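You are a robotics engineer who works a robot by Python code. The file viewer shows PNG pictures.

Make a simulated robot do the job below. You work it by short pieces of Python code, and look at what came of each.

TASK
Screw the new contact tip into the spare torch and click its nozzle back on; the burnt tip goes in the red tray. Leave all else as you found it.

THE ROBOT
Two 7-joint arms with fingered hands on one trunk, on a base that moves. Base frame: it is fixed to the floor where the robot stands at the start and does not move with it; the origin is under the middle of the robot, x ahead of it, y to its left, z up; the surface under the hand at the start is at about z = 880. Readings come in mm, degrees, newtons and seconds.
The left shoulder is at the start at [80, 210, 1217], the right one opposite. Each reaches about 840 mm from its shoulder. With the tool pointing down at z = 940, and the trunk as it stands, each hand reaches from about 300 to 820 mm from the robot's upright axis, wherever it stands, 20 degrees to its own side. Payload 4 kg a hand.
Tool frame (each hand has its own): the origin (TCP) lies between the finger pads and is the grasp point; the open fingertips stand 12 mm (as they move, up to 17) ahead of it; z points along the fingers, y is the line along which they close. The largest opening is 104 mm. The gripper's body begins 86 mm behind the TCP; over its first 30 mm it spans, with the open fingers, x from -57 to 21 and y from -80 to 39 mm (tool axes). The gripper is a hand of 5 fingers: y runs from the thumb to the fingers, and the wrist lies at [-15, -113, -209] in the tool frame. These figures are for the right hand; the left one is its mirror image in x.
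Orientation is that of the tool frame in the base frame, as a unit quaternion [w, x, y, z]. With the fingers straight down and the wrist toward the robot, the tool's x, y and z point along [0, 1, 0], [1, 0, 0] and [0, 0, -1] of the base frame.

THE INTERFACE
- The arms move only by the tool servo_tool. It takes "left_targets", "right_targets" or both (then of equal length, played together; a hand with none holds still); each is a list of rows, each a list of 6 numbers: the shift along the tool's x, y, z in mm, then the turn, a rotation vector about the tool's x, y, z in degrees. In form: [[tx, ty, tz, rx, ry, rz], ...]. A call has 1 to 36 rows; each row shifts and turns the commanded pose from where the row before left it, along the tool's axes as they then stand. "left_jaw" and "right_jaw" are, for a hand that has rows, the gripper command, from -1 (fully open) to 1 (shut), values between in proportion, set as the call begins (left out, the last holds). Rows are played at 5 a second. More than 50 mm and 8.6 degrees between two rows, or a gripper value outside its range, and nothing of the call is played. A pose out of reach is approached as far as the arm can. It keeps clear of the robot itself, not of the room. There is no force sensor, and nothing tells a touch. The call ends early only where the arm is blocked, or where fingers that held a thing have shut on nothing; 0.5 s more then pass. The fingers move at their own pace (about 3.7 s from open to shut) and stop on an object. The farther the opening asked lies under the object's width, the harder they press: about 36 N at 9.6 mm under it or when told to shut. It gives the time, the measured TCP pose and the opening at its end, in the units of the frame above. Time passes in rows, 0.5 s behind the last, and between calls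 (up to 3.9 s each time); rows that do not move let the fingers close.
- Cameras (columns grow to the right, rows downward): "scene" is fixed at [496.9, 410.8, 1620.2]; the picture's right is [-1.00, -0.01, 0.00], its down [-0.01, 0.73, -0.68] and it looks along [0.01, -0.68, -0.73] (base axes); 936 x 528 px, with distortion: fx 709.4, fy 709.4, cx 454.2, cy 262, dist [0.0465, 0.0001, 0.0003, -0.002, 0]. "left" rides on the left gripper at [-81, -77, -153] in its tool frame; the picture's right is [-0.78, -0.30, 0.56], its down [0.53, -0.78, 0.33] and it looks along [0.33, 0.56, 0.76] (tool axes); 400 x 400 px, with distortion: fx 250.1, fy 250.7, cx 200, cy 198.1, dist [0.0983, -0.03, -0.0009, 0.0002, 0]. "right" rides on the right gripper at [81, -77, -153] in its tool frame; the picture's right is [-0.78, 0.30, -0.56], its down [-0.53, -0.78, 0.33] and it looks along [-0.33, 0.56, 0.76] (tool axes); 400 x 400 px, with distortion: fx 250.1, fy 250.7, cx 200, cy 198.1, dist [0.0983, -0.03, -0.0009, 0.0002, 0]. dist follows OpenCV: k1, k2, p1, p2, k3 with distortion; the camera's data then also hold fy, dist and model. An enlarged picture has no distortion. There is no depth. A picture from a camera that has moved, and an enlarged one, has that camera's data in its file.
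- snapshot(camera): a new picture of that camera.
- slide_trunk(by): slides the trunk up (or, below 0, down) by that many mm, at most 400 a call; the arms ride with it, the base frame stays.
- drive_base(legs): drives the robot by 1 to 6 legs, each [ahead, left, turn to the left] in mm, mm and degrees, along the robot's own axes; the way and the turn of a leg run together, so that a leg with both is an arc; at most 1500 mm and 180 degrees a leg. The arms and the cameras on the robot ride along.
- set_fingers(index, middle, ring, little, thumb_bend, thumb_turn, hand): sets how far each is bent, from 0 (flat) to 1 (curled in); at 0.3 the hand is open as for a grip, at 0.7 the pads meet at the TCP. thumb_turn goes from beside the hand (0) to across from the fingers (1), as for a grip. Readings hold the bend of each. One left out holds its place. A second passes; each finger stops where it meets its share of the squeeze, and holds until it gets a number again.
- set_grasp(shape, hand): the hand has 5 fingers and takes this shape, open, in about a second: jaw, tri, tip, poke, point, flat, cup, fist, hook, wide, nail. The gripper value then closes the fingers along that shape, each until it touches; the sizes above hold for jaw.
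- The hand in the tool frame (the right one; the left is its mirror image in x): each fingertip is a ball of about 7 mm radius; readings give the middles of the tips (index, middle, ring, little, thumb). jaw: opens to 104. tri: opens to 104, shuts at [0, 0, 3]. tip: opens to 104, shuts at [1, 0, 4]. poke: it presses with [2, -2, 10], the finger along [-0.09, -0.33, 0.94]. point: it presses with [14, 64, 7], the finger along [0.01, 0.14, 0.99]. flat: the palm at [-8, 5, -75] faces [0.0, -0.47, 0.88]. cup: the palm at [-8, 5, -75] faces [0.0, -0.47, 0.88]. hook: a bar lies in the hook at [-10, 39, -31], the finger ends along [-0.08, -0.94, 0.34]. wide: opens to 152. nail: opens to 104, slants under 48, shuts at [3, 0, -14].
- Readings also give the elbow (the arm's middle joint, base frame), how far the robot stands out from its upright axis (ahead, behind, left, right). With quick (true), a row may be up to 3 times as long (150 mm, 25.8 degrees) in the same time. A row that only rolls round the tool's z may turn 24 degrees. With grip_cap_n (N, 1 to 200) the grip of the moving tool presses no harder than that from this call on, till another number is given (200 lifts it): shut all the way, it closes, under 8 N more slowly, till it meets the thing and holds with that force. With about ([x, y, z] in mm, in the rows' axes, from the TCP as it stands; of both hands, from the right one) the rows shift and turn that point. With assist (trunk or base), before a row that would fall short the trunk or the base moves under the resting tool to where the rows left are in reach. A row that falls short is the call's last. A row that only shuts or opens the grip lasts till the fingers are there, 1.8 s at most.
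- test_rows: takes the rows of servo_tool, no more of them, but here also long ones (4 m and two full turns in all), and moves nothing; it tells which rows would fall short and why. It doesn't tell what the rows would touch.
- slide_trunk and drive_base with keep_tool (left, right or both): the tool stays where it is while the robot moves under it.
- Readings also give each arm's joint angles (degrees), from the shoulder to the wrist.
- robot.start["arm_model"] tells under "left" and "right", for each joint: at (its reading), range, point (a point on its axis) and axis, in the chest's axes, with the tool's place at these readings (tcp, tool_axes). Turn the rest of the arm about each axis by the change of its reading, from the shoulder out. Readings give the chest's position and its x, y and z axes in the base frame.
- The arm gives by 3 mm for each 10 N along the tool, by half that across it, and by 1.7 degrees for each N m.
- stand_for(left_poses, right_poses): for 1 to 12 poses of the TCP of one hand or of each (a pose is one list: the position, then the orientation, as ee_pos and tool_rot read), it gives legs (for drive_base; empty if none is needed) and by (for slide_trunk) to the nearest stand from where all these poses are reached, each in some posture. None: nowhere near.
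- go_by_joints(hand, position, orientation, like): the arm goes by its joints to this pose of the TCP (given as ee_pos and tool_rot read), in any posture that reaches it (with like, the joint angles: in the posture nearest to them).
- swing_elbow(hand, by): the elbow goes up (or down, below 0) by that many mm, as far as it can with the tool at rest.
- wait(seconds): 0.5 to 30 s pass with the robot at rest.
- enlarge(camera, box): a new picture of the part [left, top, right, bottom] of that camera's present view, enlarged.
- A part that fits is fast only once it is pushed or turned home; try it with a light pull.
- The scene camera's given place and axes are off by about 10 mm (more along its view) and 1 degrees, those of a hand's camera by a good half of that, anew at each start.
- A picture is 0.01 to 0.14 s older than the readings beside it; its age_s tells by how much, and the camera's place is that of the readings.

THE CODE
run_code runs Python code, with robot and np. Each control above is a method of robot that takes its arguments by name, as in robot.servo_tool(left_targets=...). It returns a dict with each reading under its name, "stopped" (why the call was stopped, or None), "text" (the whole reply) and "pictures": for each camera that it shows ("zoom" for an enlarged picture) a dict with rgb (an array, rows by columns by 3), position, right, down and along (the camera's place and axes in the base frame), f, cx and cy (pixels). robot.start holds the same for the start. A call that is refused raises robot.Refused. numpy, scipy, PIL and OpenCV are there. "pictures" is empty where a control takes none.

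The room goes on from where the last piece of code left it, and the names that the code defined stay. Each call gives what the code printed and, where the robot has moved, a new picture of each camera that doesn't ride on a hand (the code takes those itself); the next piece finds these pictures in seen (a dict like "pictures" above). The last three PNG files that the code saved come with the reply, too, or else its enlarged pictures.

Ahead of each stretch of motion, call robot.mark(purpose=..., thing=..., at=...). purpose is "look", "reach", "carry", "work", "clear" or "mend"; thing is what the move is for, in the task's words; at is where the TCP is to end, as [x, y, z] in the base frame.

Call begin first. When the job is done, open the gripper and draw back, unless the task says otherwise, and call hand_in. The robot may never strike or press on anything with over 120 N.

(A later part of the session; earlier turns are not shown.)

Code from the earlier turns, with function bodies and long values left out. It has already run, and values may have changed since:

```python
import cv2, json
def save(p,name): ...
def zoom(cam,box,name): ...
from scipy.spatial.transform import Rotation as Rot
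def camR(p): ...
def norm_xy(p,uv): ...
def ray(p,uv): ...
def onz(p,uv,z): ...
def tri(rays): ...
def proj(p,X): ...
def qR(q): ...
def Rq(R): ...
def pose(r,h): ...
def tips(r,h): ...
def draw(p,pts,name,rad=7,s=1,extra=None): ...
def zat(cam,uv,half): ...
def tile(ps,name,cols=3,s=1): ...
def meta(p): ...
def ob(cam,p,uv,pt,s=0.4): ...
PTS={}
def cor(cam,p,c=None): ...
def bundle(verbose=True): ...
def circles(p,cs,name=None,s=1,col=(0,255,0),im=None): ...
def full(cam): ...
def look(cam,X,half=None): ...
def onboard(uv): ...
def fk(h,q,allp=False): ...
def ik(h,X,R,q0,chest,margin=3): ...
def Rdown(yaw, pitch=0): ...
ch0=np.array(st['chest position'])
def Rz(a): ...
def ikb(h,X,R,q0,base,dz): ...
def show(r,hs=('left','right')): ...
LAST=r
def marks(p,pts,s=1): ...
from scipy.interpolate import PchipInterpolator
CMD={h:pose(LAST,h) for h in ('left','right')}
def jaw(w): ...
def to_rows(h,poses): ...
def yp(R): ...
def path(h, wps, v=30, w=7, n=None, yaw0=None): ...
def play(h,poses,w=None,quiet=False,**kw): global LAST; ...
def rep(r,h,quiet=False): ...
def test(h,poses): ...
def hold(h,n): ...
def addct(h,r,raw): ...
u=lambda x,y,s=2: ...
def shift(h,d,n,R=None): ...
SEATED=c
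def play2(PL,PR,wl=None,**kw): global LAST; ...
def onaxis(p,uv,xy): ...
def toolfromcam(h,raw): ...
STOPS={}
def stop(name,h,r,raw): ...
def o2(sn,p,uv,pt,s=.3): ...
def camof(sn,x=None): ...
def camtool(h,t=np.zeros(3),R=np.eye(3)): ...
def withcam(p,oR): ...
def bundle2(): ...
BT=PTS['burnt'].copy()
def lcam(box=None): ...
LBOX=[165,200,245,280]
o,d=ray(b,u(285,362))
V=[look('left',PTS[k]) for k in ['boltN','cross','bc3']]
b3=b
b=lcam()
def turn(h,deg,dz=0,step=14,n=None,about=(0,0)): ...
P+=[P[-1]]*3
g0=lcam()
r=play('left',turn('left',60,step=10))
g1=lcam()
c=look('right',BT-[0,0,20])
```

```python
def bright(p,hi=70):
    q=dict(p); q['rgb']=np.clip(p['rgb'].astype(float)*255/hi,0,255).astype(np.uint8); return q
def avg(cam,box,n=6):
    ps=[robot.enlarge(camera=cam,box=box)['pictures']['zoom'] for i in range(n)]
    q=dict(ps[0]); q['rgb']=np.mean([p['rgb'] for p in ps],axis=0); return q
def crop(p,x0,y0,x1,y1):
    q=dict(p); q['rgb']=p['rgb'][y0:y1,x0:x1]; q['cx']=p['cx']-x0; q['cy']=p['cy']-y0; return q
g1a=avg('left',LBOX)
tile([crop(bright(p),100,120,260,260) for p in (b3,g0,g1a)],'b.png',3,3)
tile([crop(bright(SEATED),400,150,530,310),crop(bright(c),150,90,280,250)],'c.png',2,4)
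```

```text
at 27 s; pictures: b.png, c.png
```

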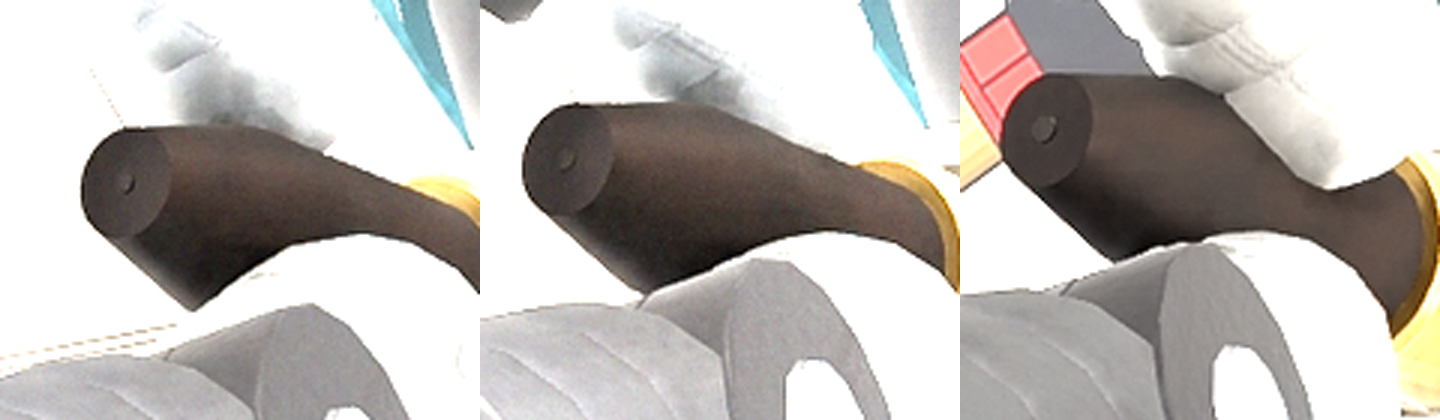

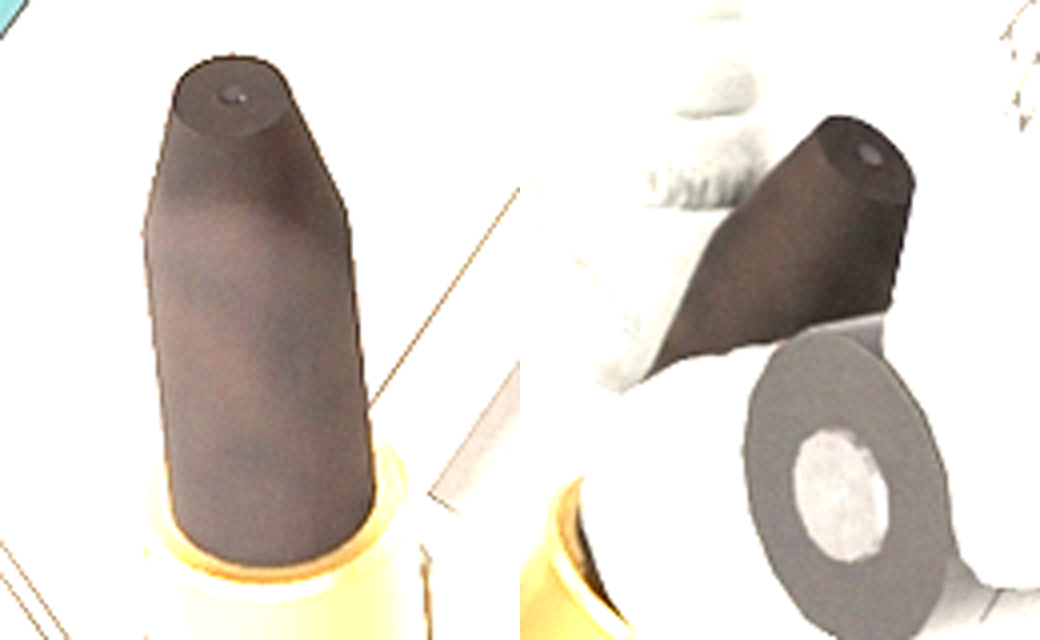

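```python
r=play('left',turn('left',60,dz=0.3,step=10))
g2=lcam(); c=look('right',BT-[0,0,20]); 
SBOX=None
def sview():
    global SBOX
    if SBOX is None:
        uv=(394,257); SBOX=[uv[0]-78,uv[1]-44,uv[0]+78,uv[1]+44]
    raw=robot.enlarge(camera='scene',box=SBOX)['pictures']['zoom']; return cor('scene',raw)
def warp_to(p,ref):
    k=ref['f']/p['f']; M=np.array([[k,0,ref['cx']-k*p['cx']],[0,k,ref['cy']-k*p['cy']]])
    q=dict(ref); q['rgb']=cv2.warpAffine(p['rgb'],M,ref['rgb'].shape[1::-1],flags=cv2.INTER_CUBIC); return q
SEATED=withcam(SEATED,camof('scene'))
a=warp_to(sview(),SEATED)
tile([g1,g2,c],'b.png',3,1.3)
tile([crop(bright(p,110),380,130,560,330) for p in (SEATED,a)],'c.png',2,4)
```

```text
t 29.2 stopped None base [34.8, -57.0, -25.6] chest [37.8, -61.5, 1343.6]
left [ 588.  -145.8 1046.2] yaw -5.10 z [ 0.29 -0.66] w 4.4 tip q [6.7, 28.0, -24.2, 99.0, -10.5, -94.0, 35.0]
   tips [[-3.1, 2.3, 1.9], [8.4, -1.7, -58.1], [25.0, -5.2, -64.6], [36.6, -5.1, -70.5], [12.7, -5.2, -0.4]] [0.72, 1.0, 1.0, 1.0, 0.68, 1.0]
   meas-cmd [-2.5 -7.5  1.9] [-0.66 -0.3  -0.11] w 4.4 None
at 29 s; pictures: scene, b.png, c.png
```

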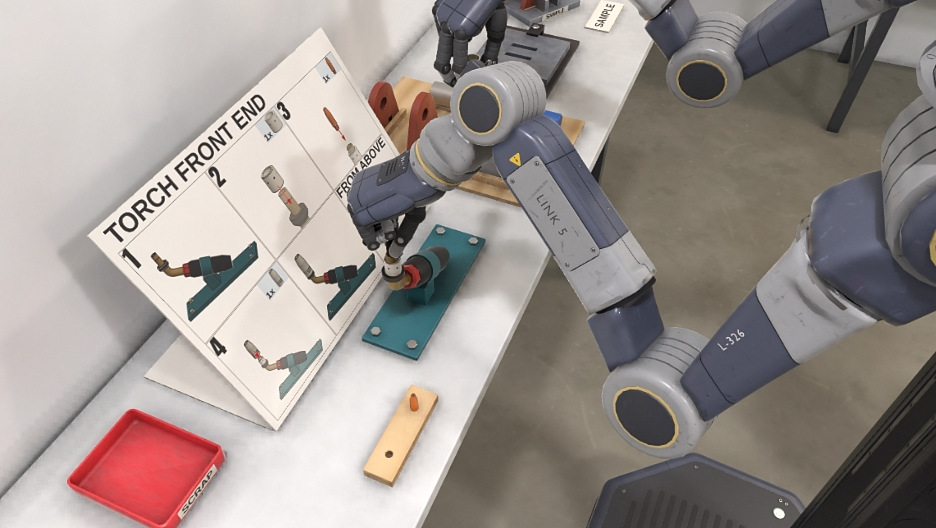

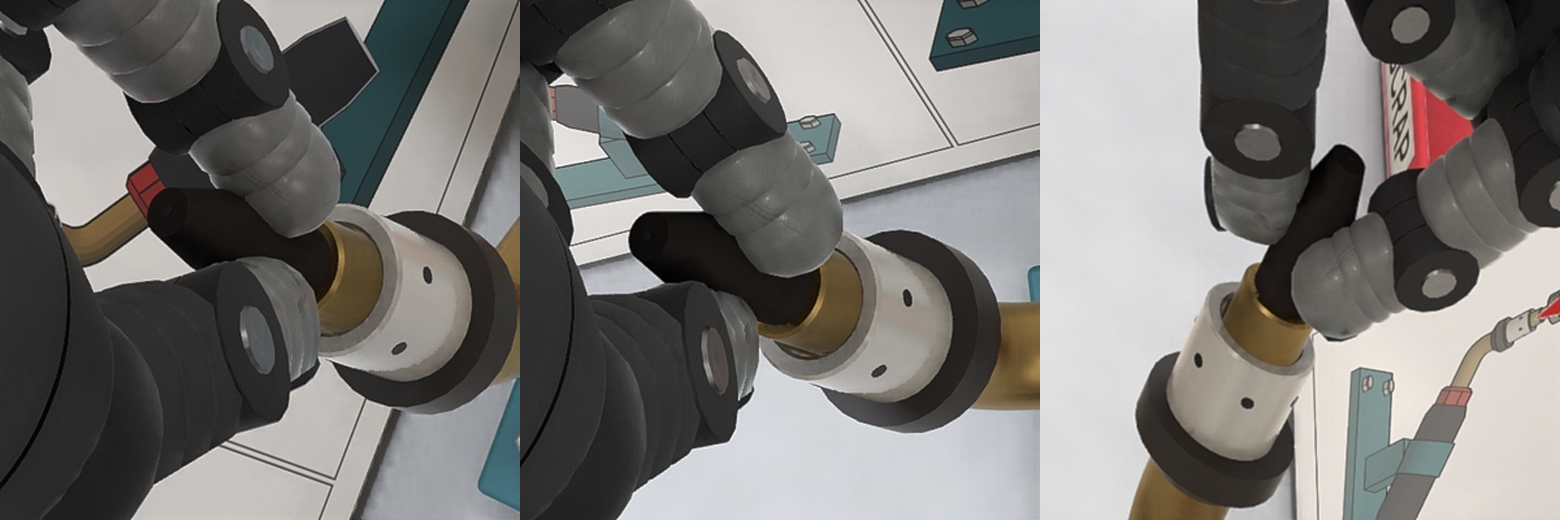

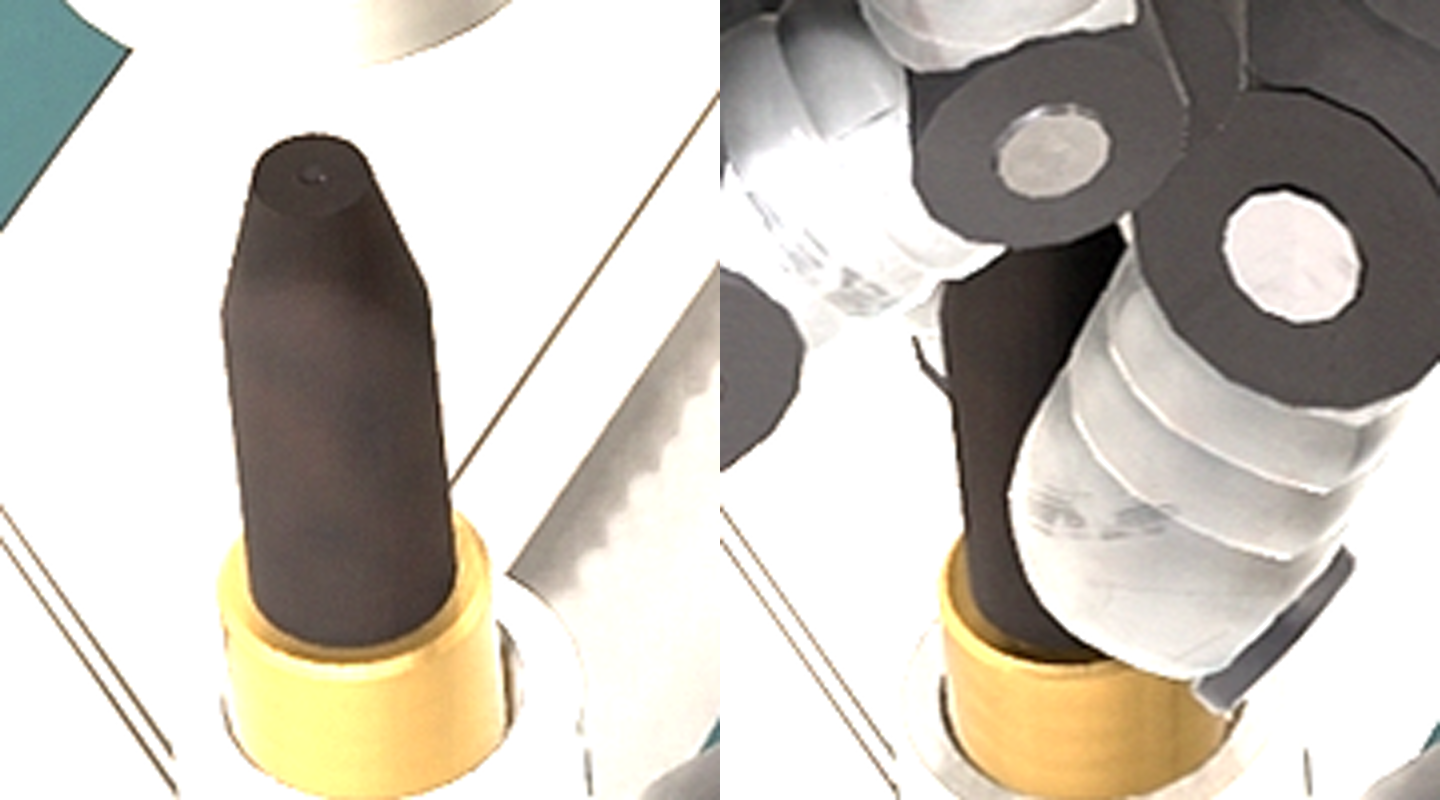

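```python
print(r['chest axes'])
for i in range(3):
    r=robot.wait(seconds=0.5); rep(r,'left'); print(r['chest axes'],r['right_ee_pos'])
g3=lcam(); c=look('right',BT-[0,0,20]); a=warp_to(sview(),SEATED)
tile([g2,g3,c],'b.png',3,1.3)
tile([crop(bright(p,110),380,130,560,330) for p in (SEATED,a)],'c.png',2,4)
```

```text
[[0.9037, -0.4282, -0.0044], [0.4282, 0.9037, 0.0017], [0.0032, -0.0034, 1.0]]
t 29.7 stopped None base [34.8, -57.0, -25.5] chest [37.7, -61.5, 1343.6]
left [ 587.9 -145.8 1046.3] yaw -5.10 z [ 0.29 -0.66] w 4.4 tip q [6.6, 28.1, -24.2, 99.0, -10.5, -94.0, 35.0]
   tips [[-3.2, 3.2, 1.8], [8.4, -1.7, -58.1], [25.0, -5.2, -64.6], [36.6, -5.1, -70.5], [12.7, -5.2, -0.4]] [0.72, 1.0, 1.0, 1.0, 0.68, 1.0]
   meas-cmd [-2.6 -7.5  2. ] [-0.66 -0.3  -0.11] w 4.4 None
[[0.9037, -0.4281, -0.0044], [0.4281, 0.9037, 0.0018], [0.0032, -0.0035, 1.0]] [496.4, -392.1, 1099.7]
t 30.2 stopped None base [34.7, -56.9, -25.5] chest [37.7, -61.5, 1343.6]
left [ 587.9 -145.8 1046.3] yaw -5.10 z [ 0.29 -0.66] w 4.4 tip q [6.6, 28.0, -24.2, 99.0, -10.5, -94.0, 35.0]
   tips [[-3.2, 3.2, 1.8], [8.4, -1.7, -58.1], [25.0, -5.2, -64.6], [36.6, -5.1, -70.5], [12.7, -5.2, -0.4]] [0.72, 1.0, 1.0, 1.0, 0.68, 1.0]
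   meas-cmd [-2.6 -7.5  2. ] [-0.66 -0.3  -0.11] w 4.4 None
[[0.9037, -0.4281, -0.0044], [0.4281, 0.9037, 0.0018], [0.0032, -0.0035, 1.0]] [496.4, -392.1, 1099.6]
t 30.7 stopped None base [34.7, -56.9, -25.5] chest [37.7, -61.5, 1343.6]
left [ 587.9 -145.8 1046.3] yaw -5.10 z [ 0.29 -0.66] w 4.4 tip q [6.6, 28.0, -24.2, 99.0, -10.5, -94.0, 35.0]
   tips [[-3.2, 3.2, 1.8], [8.4, -1.7, -58.1], [25.0, -5.2, -64.6], [36.6, -5.1, -70.5], [12.7, -5.2, -0.4]] [0.72, 1.0, 1.0, 1.0, 0.68, 1.0]
   meas-cmd [-2.6 -7.5  2. ] [-0.66 -0.3  -0.11] w 4.4 None
[[0.9037, -0.4281, -0.0044], [0.4281, 0.9037, 0.0018], [0.0032, -0.0035, 1.0]] [496.4, -392.1, 1099.6]
at 31 s; pictures: scene, b.png, c.png
```

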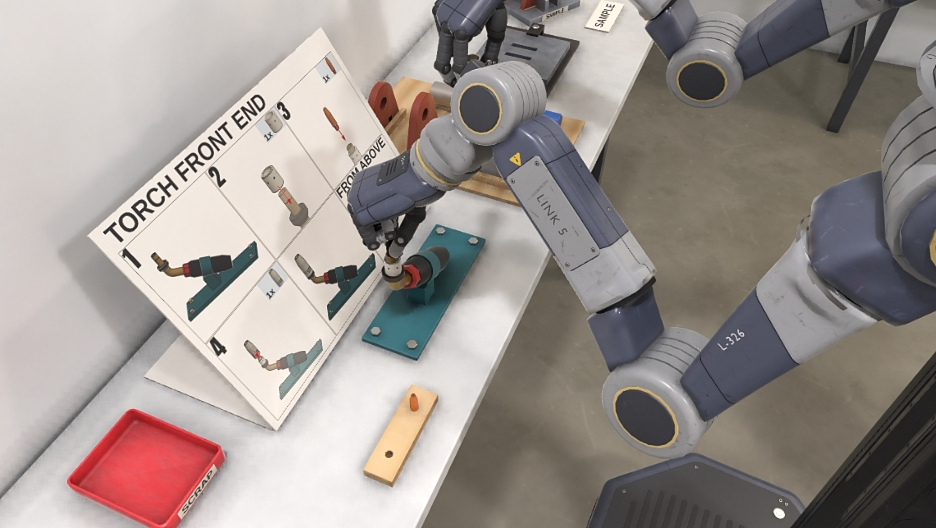

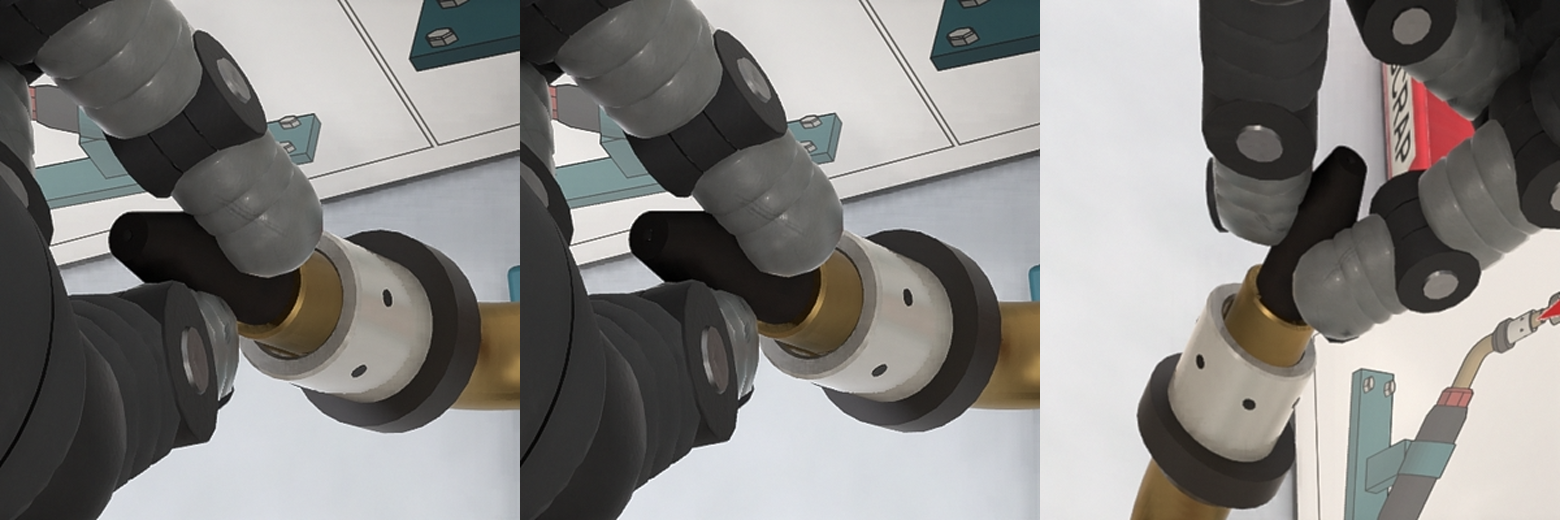

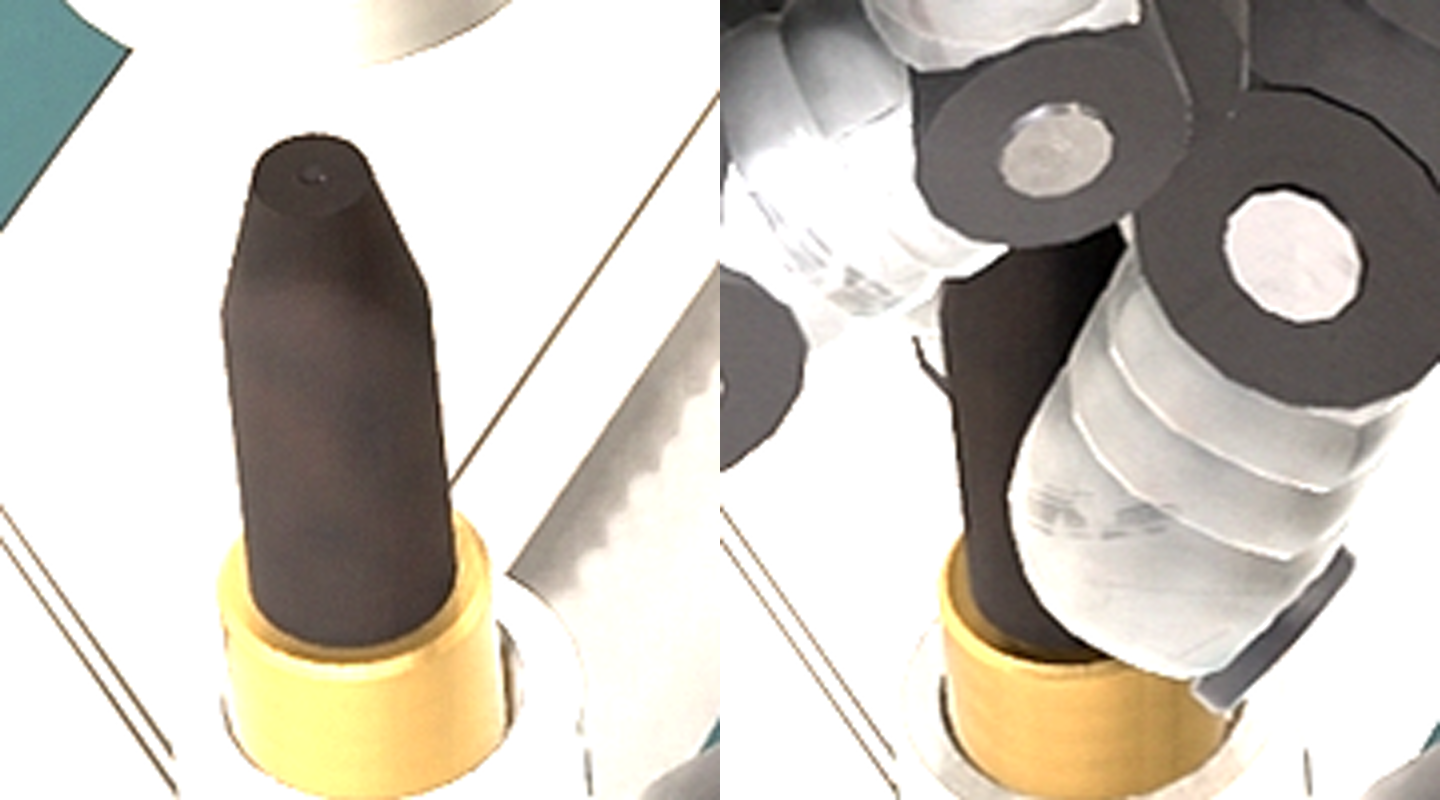

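```python
robot.mark(purpose='mend',thing='burnt tip: let go to grip it anew',at=[589,-140,1047])
r=play('left',hold('left',5),w=32); print(r['chest axes'],r['right_ee_pos'])
g4=lcam(); c=look('right',BT-[0,0,20]); a=warp_to(sview(),SEATED)
tile([g3,g4,c],'b.png',3,1.3)
tile([crop(bright(p,110),380,130,560,330) for p in (SEATED,a)],'c.png',2,4)
```

```text
t 32.5 stopped None base [34.7, -57.0, -25.5] chest [37.2, -58.8, 1345.5]
left [ 589.6 -139.3 1046.8] yaw -4.94 z [-0.08 -0.08] w 33.2 tip q [6.8, 28.4, -24.1, 98.7, -10.6, -94.6, 34.4]
   tips [[0.0, 23.8, 3.8], [9.5, -3.6, -46.6], [24.6, -6.9, -54.9], [36.3, -8.1, -61.8], [0.6, -24.1, 3.4]] [0.57, 0.93, 0.95, 0.96, 0.58, 1.0]
   meas-cmd [-0.9 -1.   2.5] [-0.08  0.08  0.06] w 33.2 None
[[0.9038, -0.428, -0.0031], [0.428, 0.9038, 0.0002], [0.0027, -0.0015, 1.0]] [497.4, -391.0, 1099.6]
at 33 s; pictures: scene, b.png, c.png
```

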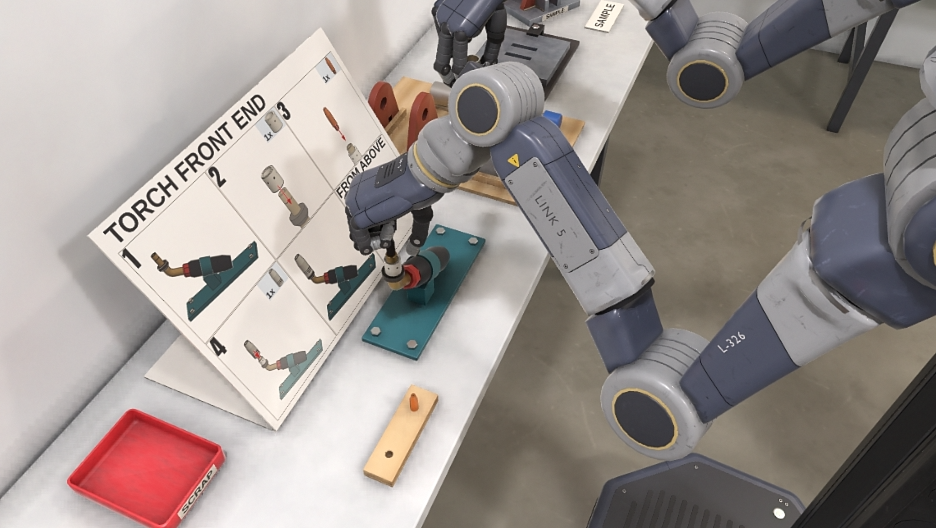

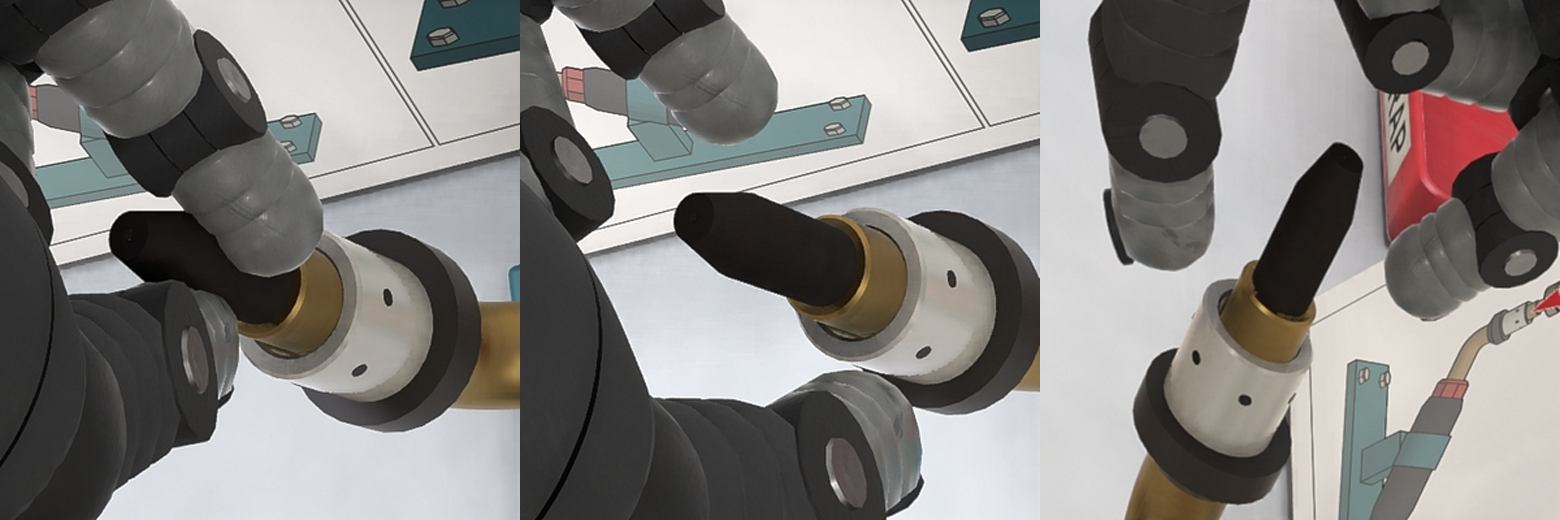

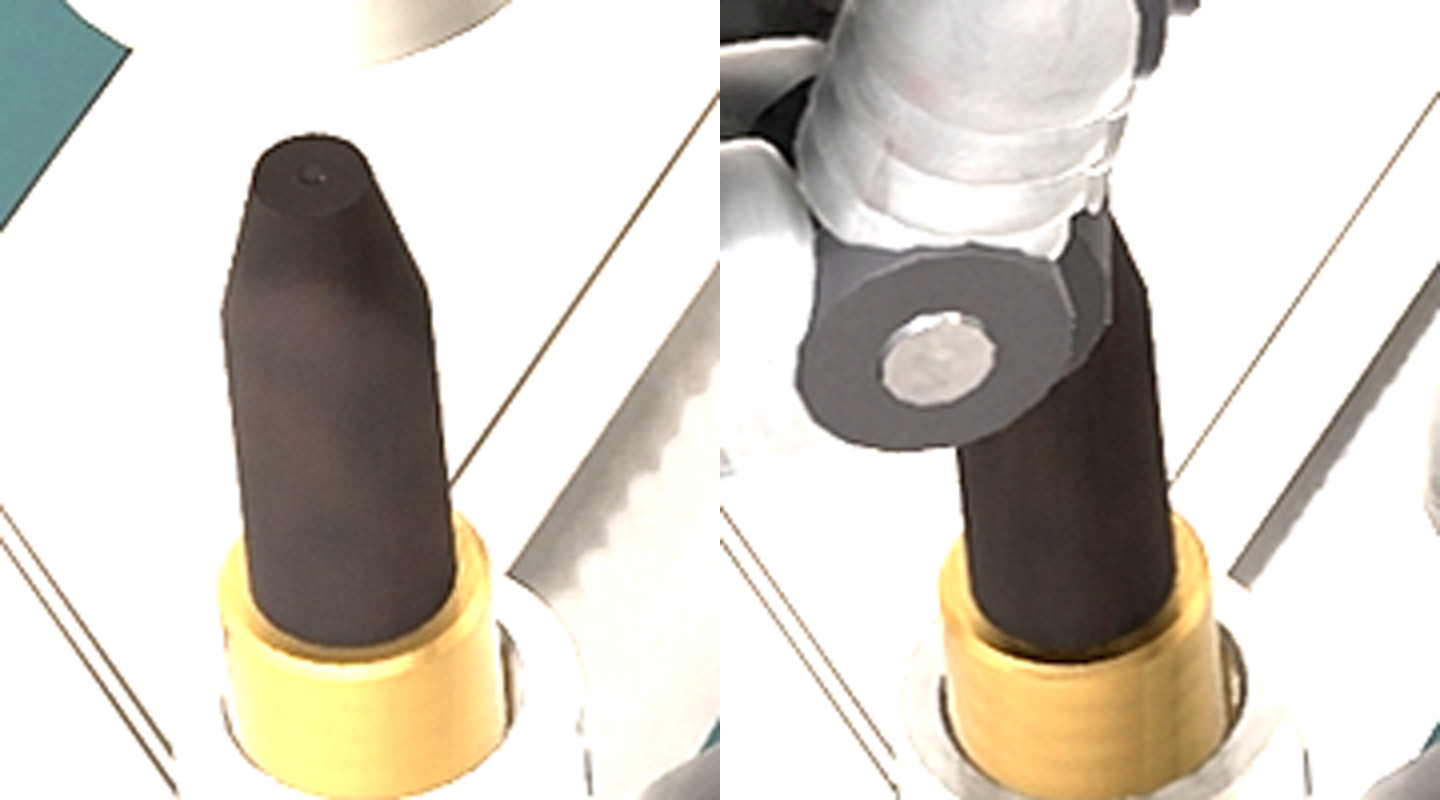

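```python
def chroma(p,sig=2.0,lo=0.95,hi=1.35):
    f=cv2.GaussianBlur(p['rgb'].astype(np.float32),(0,0),sig); x=(f[...,0]+1)/(f[...,2]+1)
    q=dict(p); q['rgb']=cv2.applyColorMap(np.clip((x-lo)/(hi-lo)*255,0,255).astype(np.uint8),cv2.COLORMAP_JET)[...,::-1].copy(); return q
aa=avg('scene',SBOX,8); aa=warp_to(cor('scene',aa),SEATED)
tile([crop(chroma(p),420,150,520,310) for p in (SEATED,aa)]+[crop(bright(p,90),420,150,520,310) for p in (SEATED,aa)],'c.png',4,3.8)
tile([crop(bright(p,200),425,255,515,315) for p in (SEATED,aa)],'a.png',2,8)
ga=avg('left',LBOX,8)
tile([crop(chroma(p,2,0.9,1.6),100,120,300,260) for p in (b3,g0,g1a,ga)],'b.png',2,3)
```

```text
at 33 s; pictures: c.png, a.png, b.png
```

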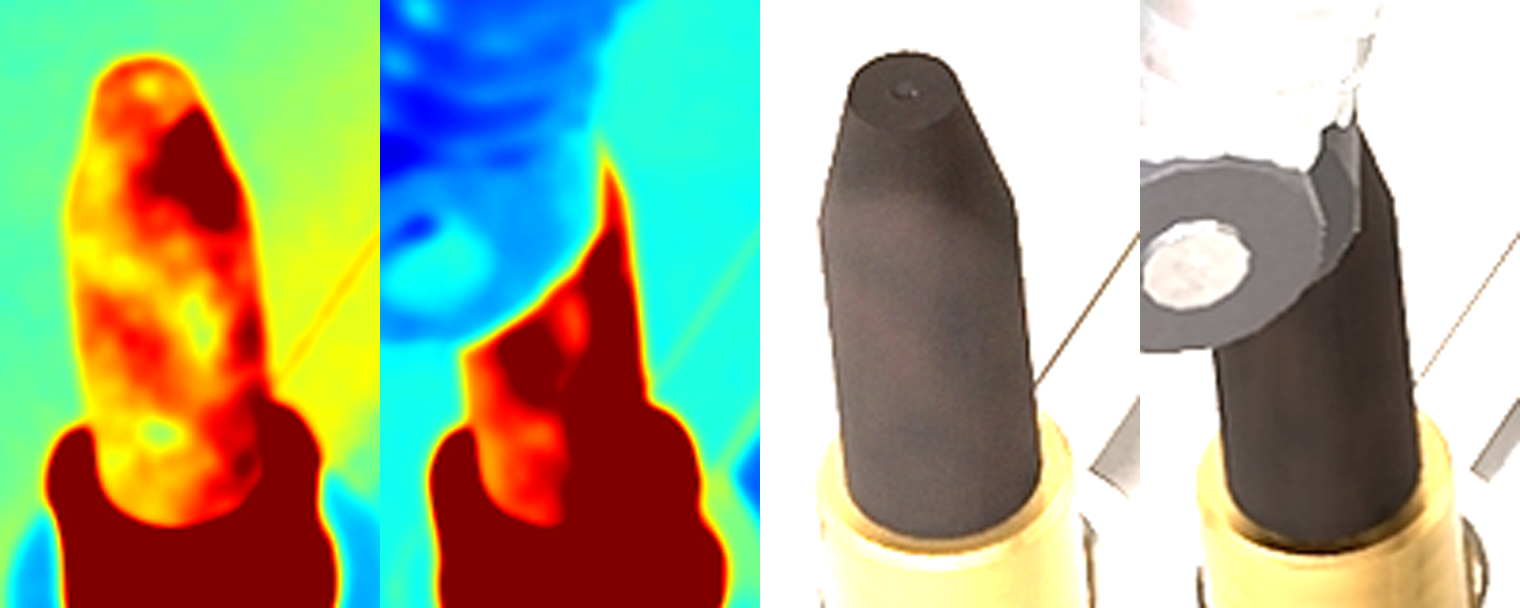

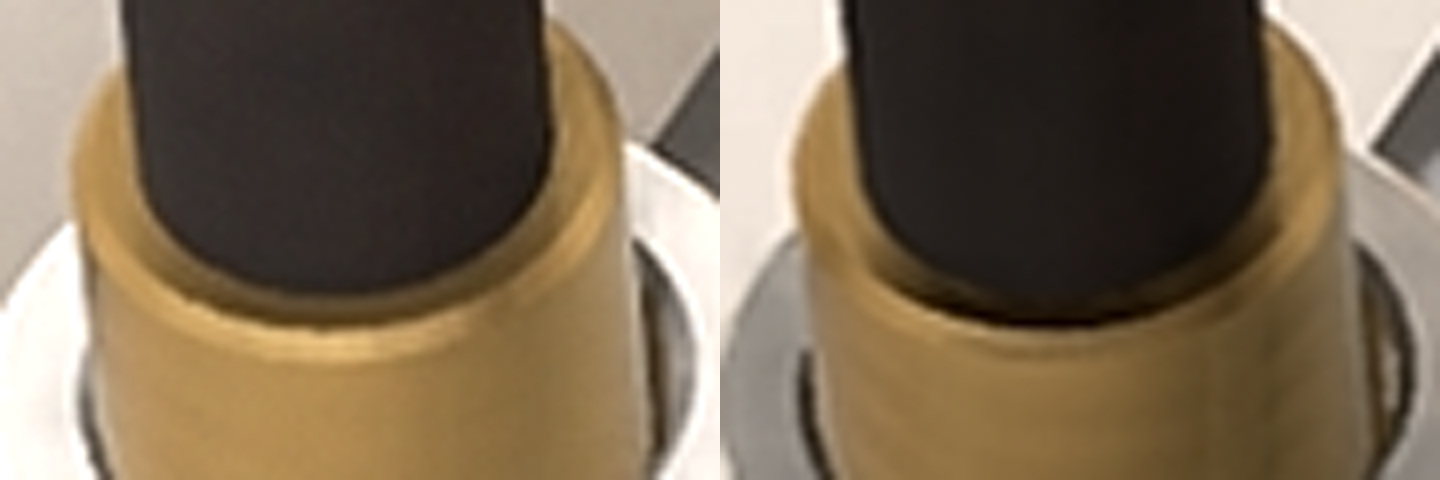

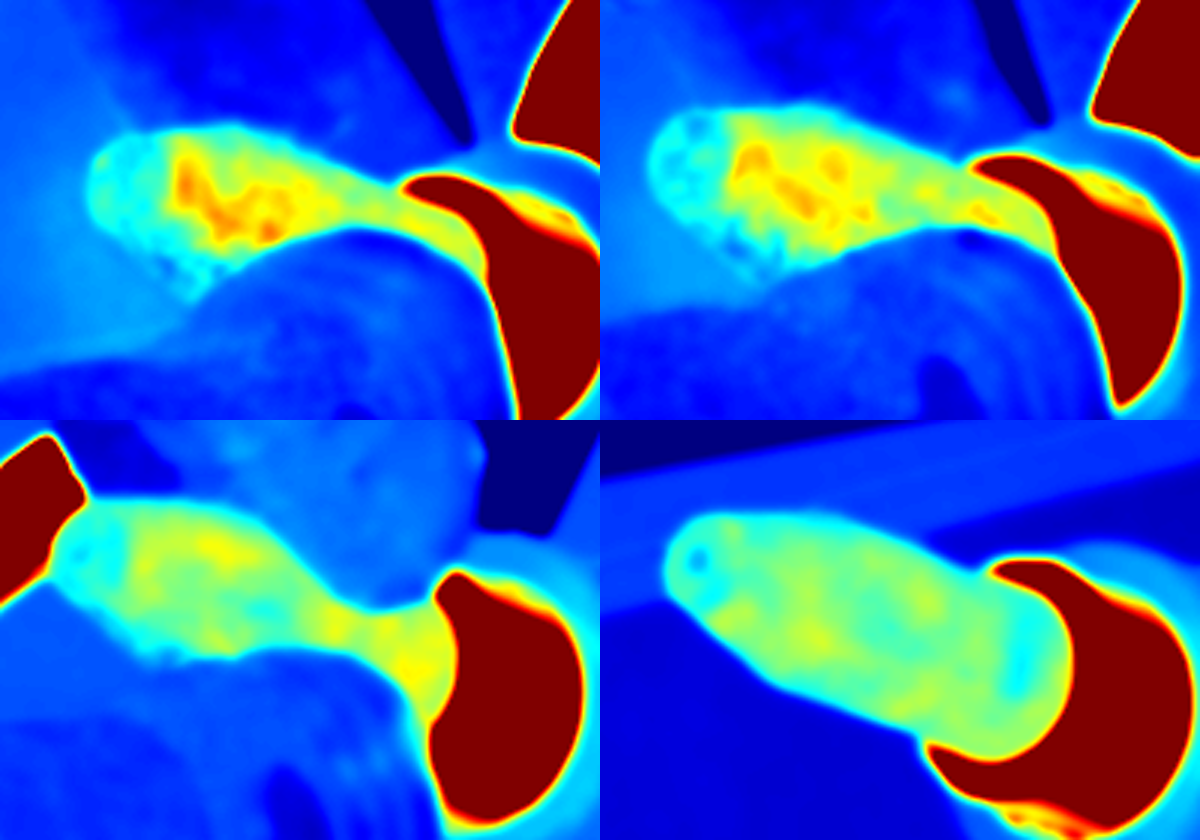

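```python
GP=np.array([0,-0.5,2.7])
def Rt(yaw,tilt): return Rdown(yaw)@Rot.from_euler('y',tilt,degrees=True).as_matrix()
def gp(G,yaw,tilt):
    R=Rt(yaw,tilt); return (np.array(G,float)-R@GP,R)
BASE=(34.7,-56.9,-25.4); DZ=129
G0=np.array([590.0,-138.6,1041.2])
for tilt in (40,50,60):
    print('tilt',tilt)
    for sg in (1,-1):
        q=LAST['left_joint angles']
        for k in np.linspace(0,1,8): q,e=ikb('left',*gp(G0,-5-80*k,tilt*k),q,BASE,DZ)
        for y in range(0,121,10):
            q,e=ikb('left',*gp(G0,-85+sg*y,tilt),q,BASE,DZ)
            if y%20==0:
                Pj=fk('left',q,True)[2]; W=lambda p: Rz(BASE[2])@(p+ch0+[0,0,DZ])+[BASE[0],BASE[1],0]
                print('  ',-85+sg*y,np.round(q),round(e,1),'elbow',np.round(W(Pj[3])),'wrist',np.round(W(Pj[5])))
```

```text
tilt 40
   -85 [ 30.  14. -37. 108.  17. -67. -63.] 0.0 elbow [ 253.  114. 1050.] wrist [ 456.  -37. 1213.]
   -65 [ 20.  15. -39. 107.  -9. -70. -32.] 0.0 elbow [ 264.  104. 1052.] wrist [ 429.  -89. 1213.]
   -45 [  9.  22. -39.  99. -26. -83.  -6.] 0.0 elbow [ 297.   81. 1062.] wrist [ 422. -147. 1213.]
   -25 [ -1.  31. -36.  87. -32. -97.  13.] 0.0 elbow [ 331.   46. 1081.] wrist [ 435. -204. 1213.]
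   -5 [  -8.   41.  -32.   72.  -34. -109.   28.] 0.0 elbow [ 355.    5. 1107.] wrist [ 467. -253. 1213.]
   15 [ -22.   48.   -7.   54.  -49. -112.   37.] 0.0 elbow [ 341.  -56. 1131.] wrist [ 513. -288. 1213.]
   35 [ -29.   61.   24.   33.  -71. -112.   51.] 0.0 elbow [ 340. -113. 1186.] wrist [ 569. -306. 1213.]
   -85 [ 30.  14. -37. 108.  17. -67. -63.] 0.0 elbow [ 253.  114. 1050.] wrist [ 456.  -37. 1213.]
   -105 [ 37.  18. -35. 103.  41. -74. -88.] 0.0 elbow [ 273.  124. 1056.] wrist [ 499.    3. 1213.]
   -125 [  39.   27.  -33.   92.   60.  -85. -107.] 0.0 elbow [ 312.  136. 1070.] wrist [ 553.   25. 1213.]
   -145 [  37.   37.  -33.   78.   72.  -96. -124.] 0.0 elbow [ 358.  141. 1096.] wrist [ 611.   28. 1213.]
   -165 [  32.   48.  -34.   61.   79. -106. -141.] 0.0 elbow [ 405.  133. 1131.] wrist [ 667.   11. 1213.]
   -185 [  28.   62.  -50.   41.   91. -112. -161.] 0.0 elbow [ 454.  126. 1192.] wrist [ 713.  -24. 1213.]
   -205 [  27.   71.  -71.   39.  105. -112. -169.] 31.9 elbow [ 477.  122. 1240.] wrist [ 711.  -67. 1231.]
tilt 50
   -85 [ 31.   6. -39. 110.   9. -56. -69.] 0.0 elbow [ 211.  111. 1045.] wrist [ 428.  -39. 1189.]
   -65 [ 19.  10. -42. 107. -22. -63. -31.] 0.0 elbow [ 238.  106. 1048.] wrist [ 404. -101. 1189.]
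   -45 [  7.  21. -42.  97. -37. -81.  -5.] 0.0 elbow [ 289.   80. 1060.] wrist [ 402. -167. 1189.]
   -25 [ -4.  32. -38.  82. -40. -98.  12.] 0.0 elbow [ 330.   36. 1083.] wrist [ 423. -229. 1189.]
   -5 [ -12.   43.  -32.   63.  -40. -110.   26.] 0.0 elbow [ 355.  -11. 1114.] wrist [ 464. -281. 1189.]
   15 [ -25.   53.   -3.   41.  -56. -112.   36.] 0.0 elbow [ 341.  -77. 1148.] wrist [ 520. -315. 1189.]
   35 [ -24.   73.   46.    6.  -93. -112.   59.] 0.0 elbow [ 368. -127. 1244.] wrist [ 585. -328. 1189.]
   -85 [ 31.   6. -39. 110.   9. -56. -69.] 0.0 elbow [ 211.  111. 1045.] wrist [ 428.  -39. 1189.]
   -105 [  39.   10.  -35.  106.   40.  -65. -100.] 0.0 elbow [ 229.  117. 1047.] wrist [ 472.   10. 1189.]
   -125 [  42.   20.  -33.   96.   61.  -79. -119.] 0.0 elbow [ 275.  133. 1057.] wrist [ 530.   42. 1189.]
   -145 [  41.   31.  -32.   81.   75.  -92. -134.] 0.0 elbow [ 331.  145. 1080.] wrist [ 595.   51. 1189.]
   -165 [  36.   44.  -33.   63.   83. -104. -149.] 0.0 elbow [ 387.  143. 1117.] wrist [ 660.   38. 1189.]
   -185 [  30.   59.  -46.   40.   94. -112. -168.] 0.0 elbow [ 444.  132. 1178.] wrist [ 716.    4. 1189.]
   -205 [  30.   66.  -64.   43.  105. -112. -169.] 47.6 elbow [ 465.  137. 1216.] wrist [ 708.  -40. 1218.]
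tilt 60
   -85 [ 29.  -2. -36. 110.   4. -42. -76.] 0.0 elbow [ 170.  108. 1046.] wrist [ 405.  -41. 1160.]
   -65 [ 18.   5. -43. 105. -37. -55. -28.] 0.0 elbow [ 213.  109. 1045.] wrist [ 383. -111. 1160.]
   -45 [  4.  19. -43.  93. -48. -80.  -4.] 0.0 elbow [ 281.   79. 1057.] wrist [ 386. -183. 1160.]
   -25 [ -8.  32. -38.  76. -48. -99.  11.] 0.0 elbow [ 326.   27. 1083.] wrist [ 413. -250. 1160.]
   -5 [ -17.   44.  -31.   54.  -45. -111.   24.] 0.0 elbow [ 351.  -27. 1120.] wrist [ 462. -304. 1160.]
   15 [ -27.   59.   -2.   25.  -60. -112.   37.] 0.0 elbow [ 347.  -97. 1172.] wrist [ 526. -338. 1160.]
   35 [ -26.   74.  110.    5. -159. -112.   55.] 20.6 elbow [ 365. -140. 1270.] wrist [ 577. -331. 1175.]
   -85 [ 29.  -2. -36. 110.   4. -42. -76.] 0.0 elbow [ 170.  108. 1046.] wrist [ 405.  -41. 1160.]
   -105 [  36.    1.  -29.  107.   43.  -56. -115.] 0.0 elbow [ 186.  105. 1045.] wrist [ 449.   16. 1160.]
   -125 [  40.   12.  -26.   97.   64.  -75. -133.] 0.0 elbow [ 239.  117. 1048.] wrist [ 511.   55. 1160.]
   -145 [  40.   25.  -26.   82.   77.  -90. -145.] 0.0 elbow [ 303.  134. 1066.] wrist [ 582.   70. 1160.]
   -165 [  35.   39.  -27.   62.   84. -104. -159.] 0.0 elbow [ 369.  137. 1102.] wrist [ 654.   61. 1160.]
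   -185 [  32.   53.  -39.   45.   93. -112. -169.] 16.4 elbow [ 424.  138. 1153.] wrist [ 703.   27. 1172.]
   -205 [  33.   62.  -59.   45.  106. -112. -169.] 64.0 elbow [ 452.  147. 1194.] wrist [ 705.  -15. 1202.]
at 33 s; pictures: none, as the robot has not moved
```

```python
def gpath(start,wps,v=25,w=7.5,n=None):
    W=np.array([start]+list(wps),float)
    cost=lambda D: np.maximum(np.linalg.norm(D[:,:3],axis=1)/v,np.linalg.norm(D[:,3:],axis=1)/w)
    s=np.r_[0,np.cumsum(cost(np.diff(W,axis=0))+1e-6)]
    F=PchipInterpolator(s,W)(np.linspace(0,s[-1],600)); s2=np.r_[0,np.cumsum(cost(np.diff(F,axis=0))+1e-9)]
    n=n or int(np.ceil(s2[-1]+2))
    wt=np.minimum(np.minimum(np.arange(1,n+1),np.arange(n,0,-1))/3,1); uu=np.cumsum(wt)/wt.sum()*s2[-1]
    return np.array([np.interp(uu,s2,F[:,k]) for k in range(5)]).T
t,R=CMD['left']; GS=np.r_[t+R@GP,-5,0]; print(GS)
def gmove(wps,w=None,pre=0,post=0,v=25,rate=7.5,n=None,quiet=False,**kw):
    global GS
    G=gpath(GS,wps,v,rate,n) if len(wps) else np.zeros((0,5))
    G=np.array([GS]*pre+list(G)); G=np.array(list(G)+[G[-1]]*post)
    P=[gp(g[:3],g[3],g[4]) for g in G]
    tx=test('left',P)
    if not tx.startswith('every row'): print(tx); raise Exception('not in reach')
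    r=play('left',P,w=w,quiet=quiet,**kw); GS=G[-1].copy(); return r
robot.mark(purpose='reach',thing='burnt tip',at=[589,-139.5,1045])
r=gmove([[*G0,-160,50]])
g5=lcam(); c=look('right',BT-[0,0,20]); a=warp_to(sview(),SEATED)
d=Rt(0,50).T@[0,0,1]
draw(marks(g5,[GP+d*16.6,GP,GP-d*10.7]),r['left_fingertips'],'b.png',s=2); tile([c],'c.png',1,2); save(a,'a.png')
```

```text
[ 590.   -138.26 1041.6    -5.      0.  ]
t 37.7 stopped None base [34.7, -56.9, -25.5] chest [36.0, -59.2, 1345.9]
left [ 587.2 -138.2 1044.4] yaw -159.91 z [ 15.17 -41.49] w 33.2 tip q [36.6, 39.8, -31.4, 68.7, 81.1, -101.5, -144.8]
   tips [[0.0, 23.8, 3.8], [9.5, -3.6, -46.6], [24.6, -6.9, -54.9], [36.3, -8.1, -61.8], [0.6, -24.1, 3.4]] [0.57, 0.93, 0.95, 0.96, 0.58, 1.0]
   meas-cmd [-1.62 -1.37  1.46] [-0.42 -0.15  0.09] w 33.2 None
at 38 s; pictures: scene, b.png, c.png, a.png
```

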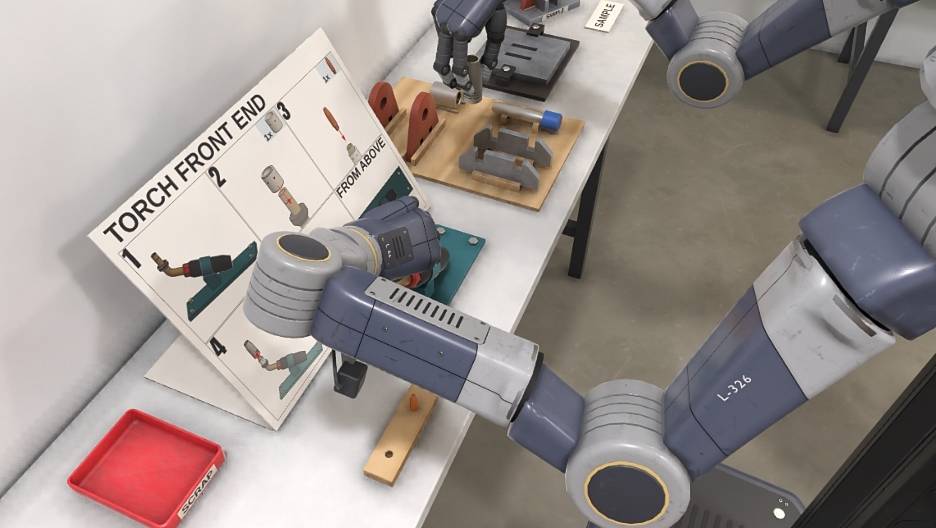

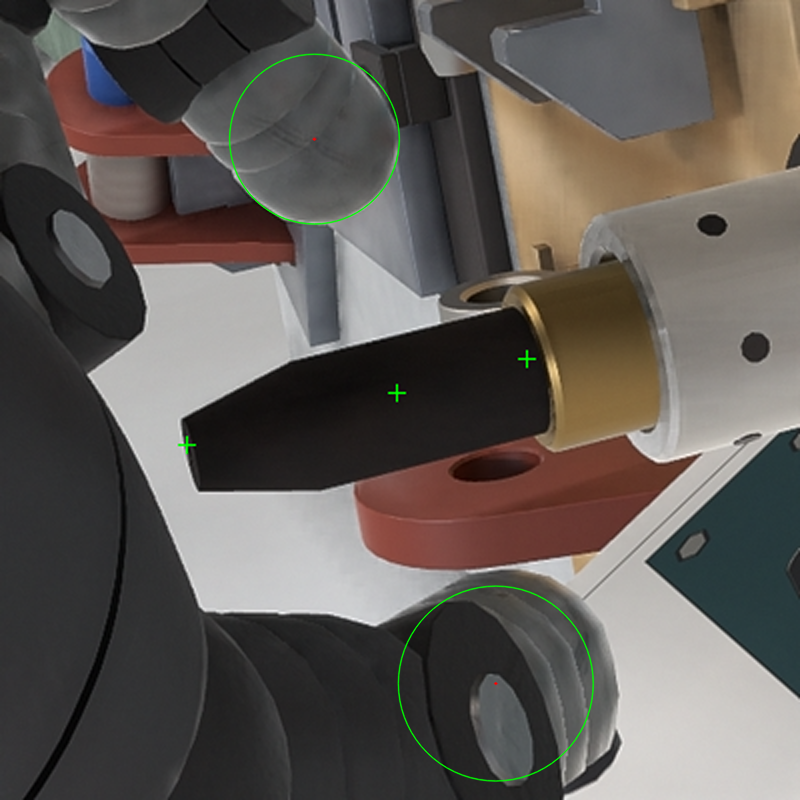

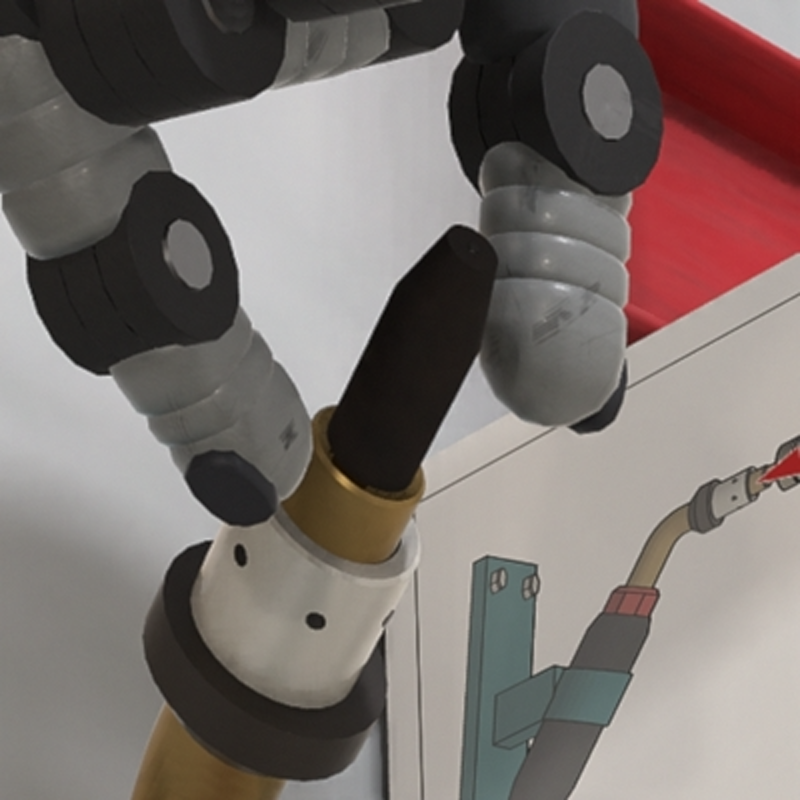

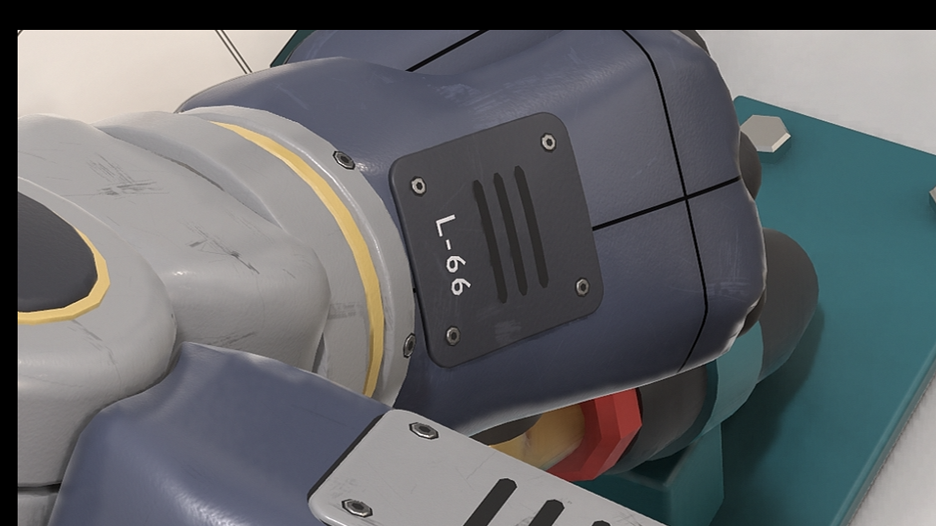

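```python
uv=proj(full('right'),BT-[0,0,18]); RBOX=[int(uv[0]-33),int(uv[1]-33),int(uv[0]+33),int(uv[1]+33)]; print(RBOX)
def rcam(n=6):
    q=avg('right',RBOX,n); q['rgb']=q['rgb'].astype(np.float32); return cor('right',q)
def u8(p):
    q=dict(p); q['rgb']=np.clip(p['rgb'],0,255).astype(np.uint8); return q
REF_R=rcam(8); REF_L=g5
GC=G0+[0.7,0.2,0.5]
r=gmove([[*GC,-160,50]],w=0,n=2,post=4,grip_cap_n=25)
g6=lcam()
robot.mark(purpose='work',thing='burnt tip: unscrew it',at=[589,-139.5,1045])
r=gmove([[*GC,-115,50]],rate=7)
g7=lcam(); c=rcam()
tile([g6,g7,u8(c)],'b.png',3,1.3)
tile([crop(chroma(p,1.5,1.0,1.5),140,100,280,280) for p in (REF_R,c)],'c.png',2,4)
```

```text
[113, 8, 179, 74]
t 40.3 stopped None base [34.7, -57.0, -25.5] chest [36.5, -59.2, 1344.8]
left [ 587.8 -138.8 1044.2] yaw -160.03 z [ 14.93 -41.45] w 3.6 tip q [36.5, 39.9, -31.4, 68.6, 81.1, -101.4, -144.8]
   tips [[-1.4, 6.7, 3.9], [7.5, -2.7, -57.8], [25.1, -5.9, -64.1], [36.1, -7.0, -68.8], [0.3, -10.7, 3.0]] [0.69, 1.0, 1.0, 1.0, 0.67, 1.0]
   meas-cmd [-1.72 -2.17  0.76] [-0.31  0.09 -0.03] w 3.6 None
t 42.5 stopped None base [34.7, -57.0, -25.5] chest [37.3, -59.7, 1344.8]
left [ 587.1 -140.1 1045.1] yaw -115.10 z [ 39.47 -18.9 ] w 3.2 tip q [38.5, 14.0, -30.3, 102.2, 51.7, -72.9, -110.0]
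   tips [[-0.7, 6.8, 3.2], [8.0, -1.7, -59.3], [25.3, -3.6, -65.7], [37.1, -4.8, -71.2], [1.9, -10.5, 3.0]] [0.7, 1.0, 1.0, 1.0, 0.67, 1.0]
   meas-cmd [-1.51 -2.12  1.66] [-0.44  0.43 -0.1 ] w 3.2 None
at 42 s; pictures: scene, b.png, c.png
```

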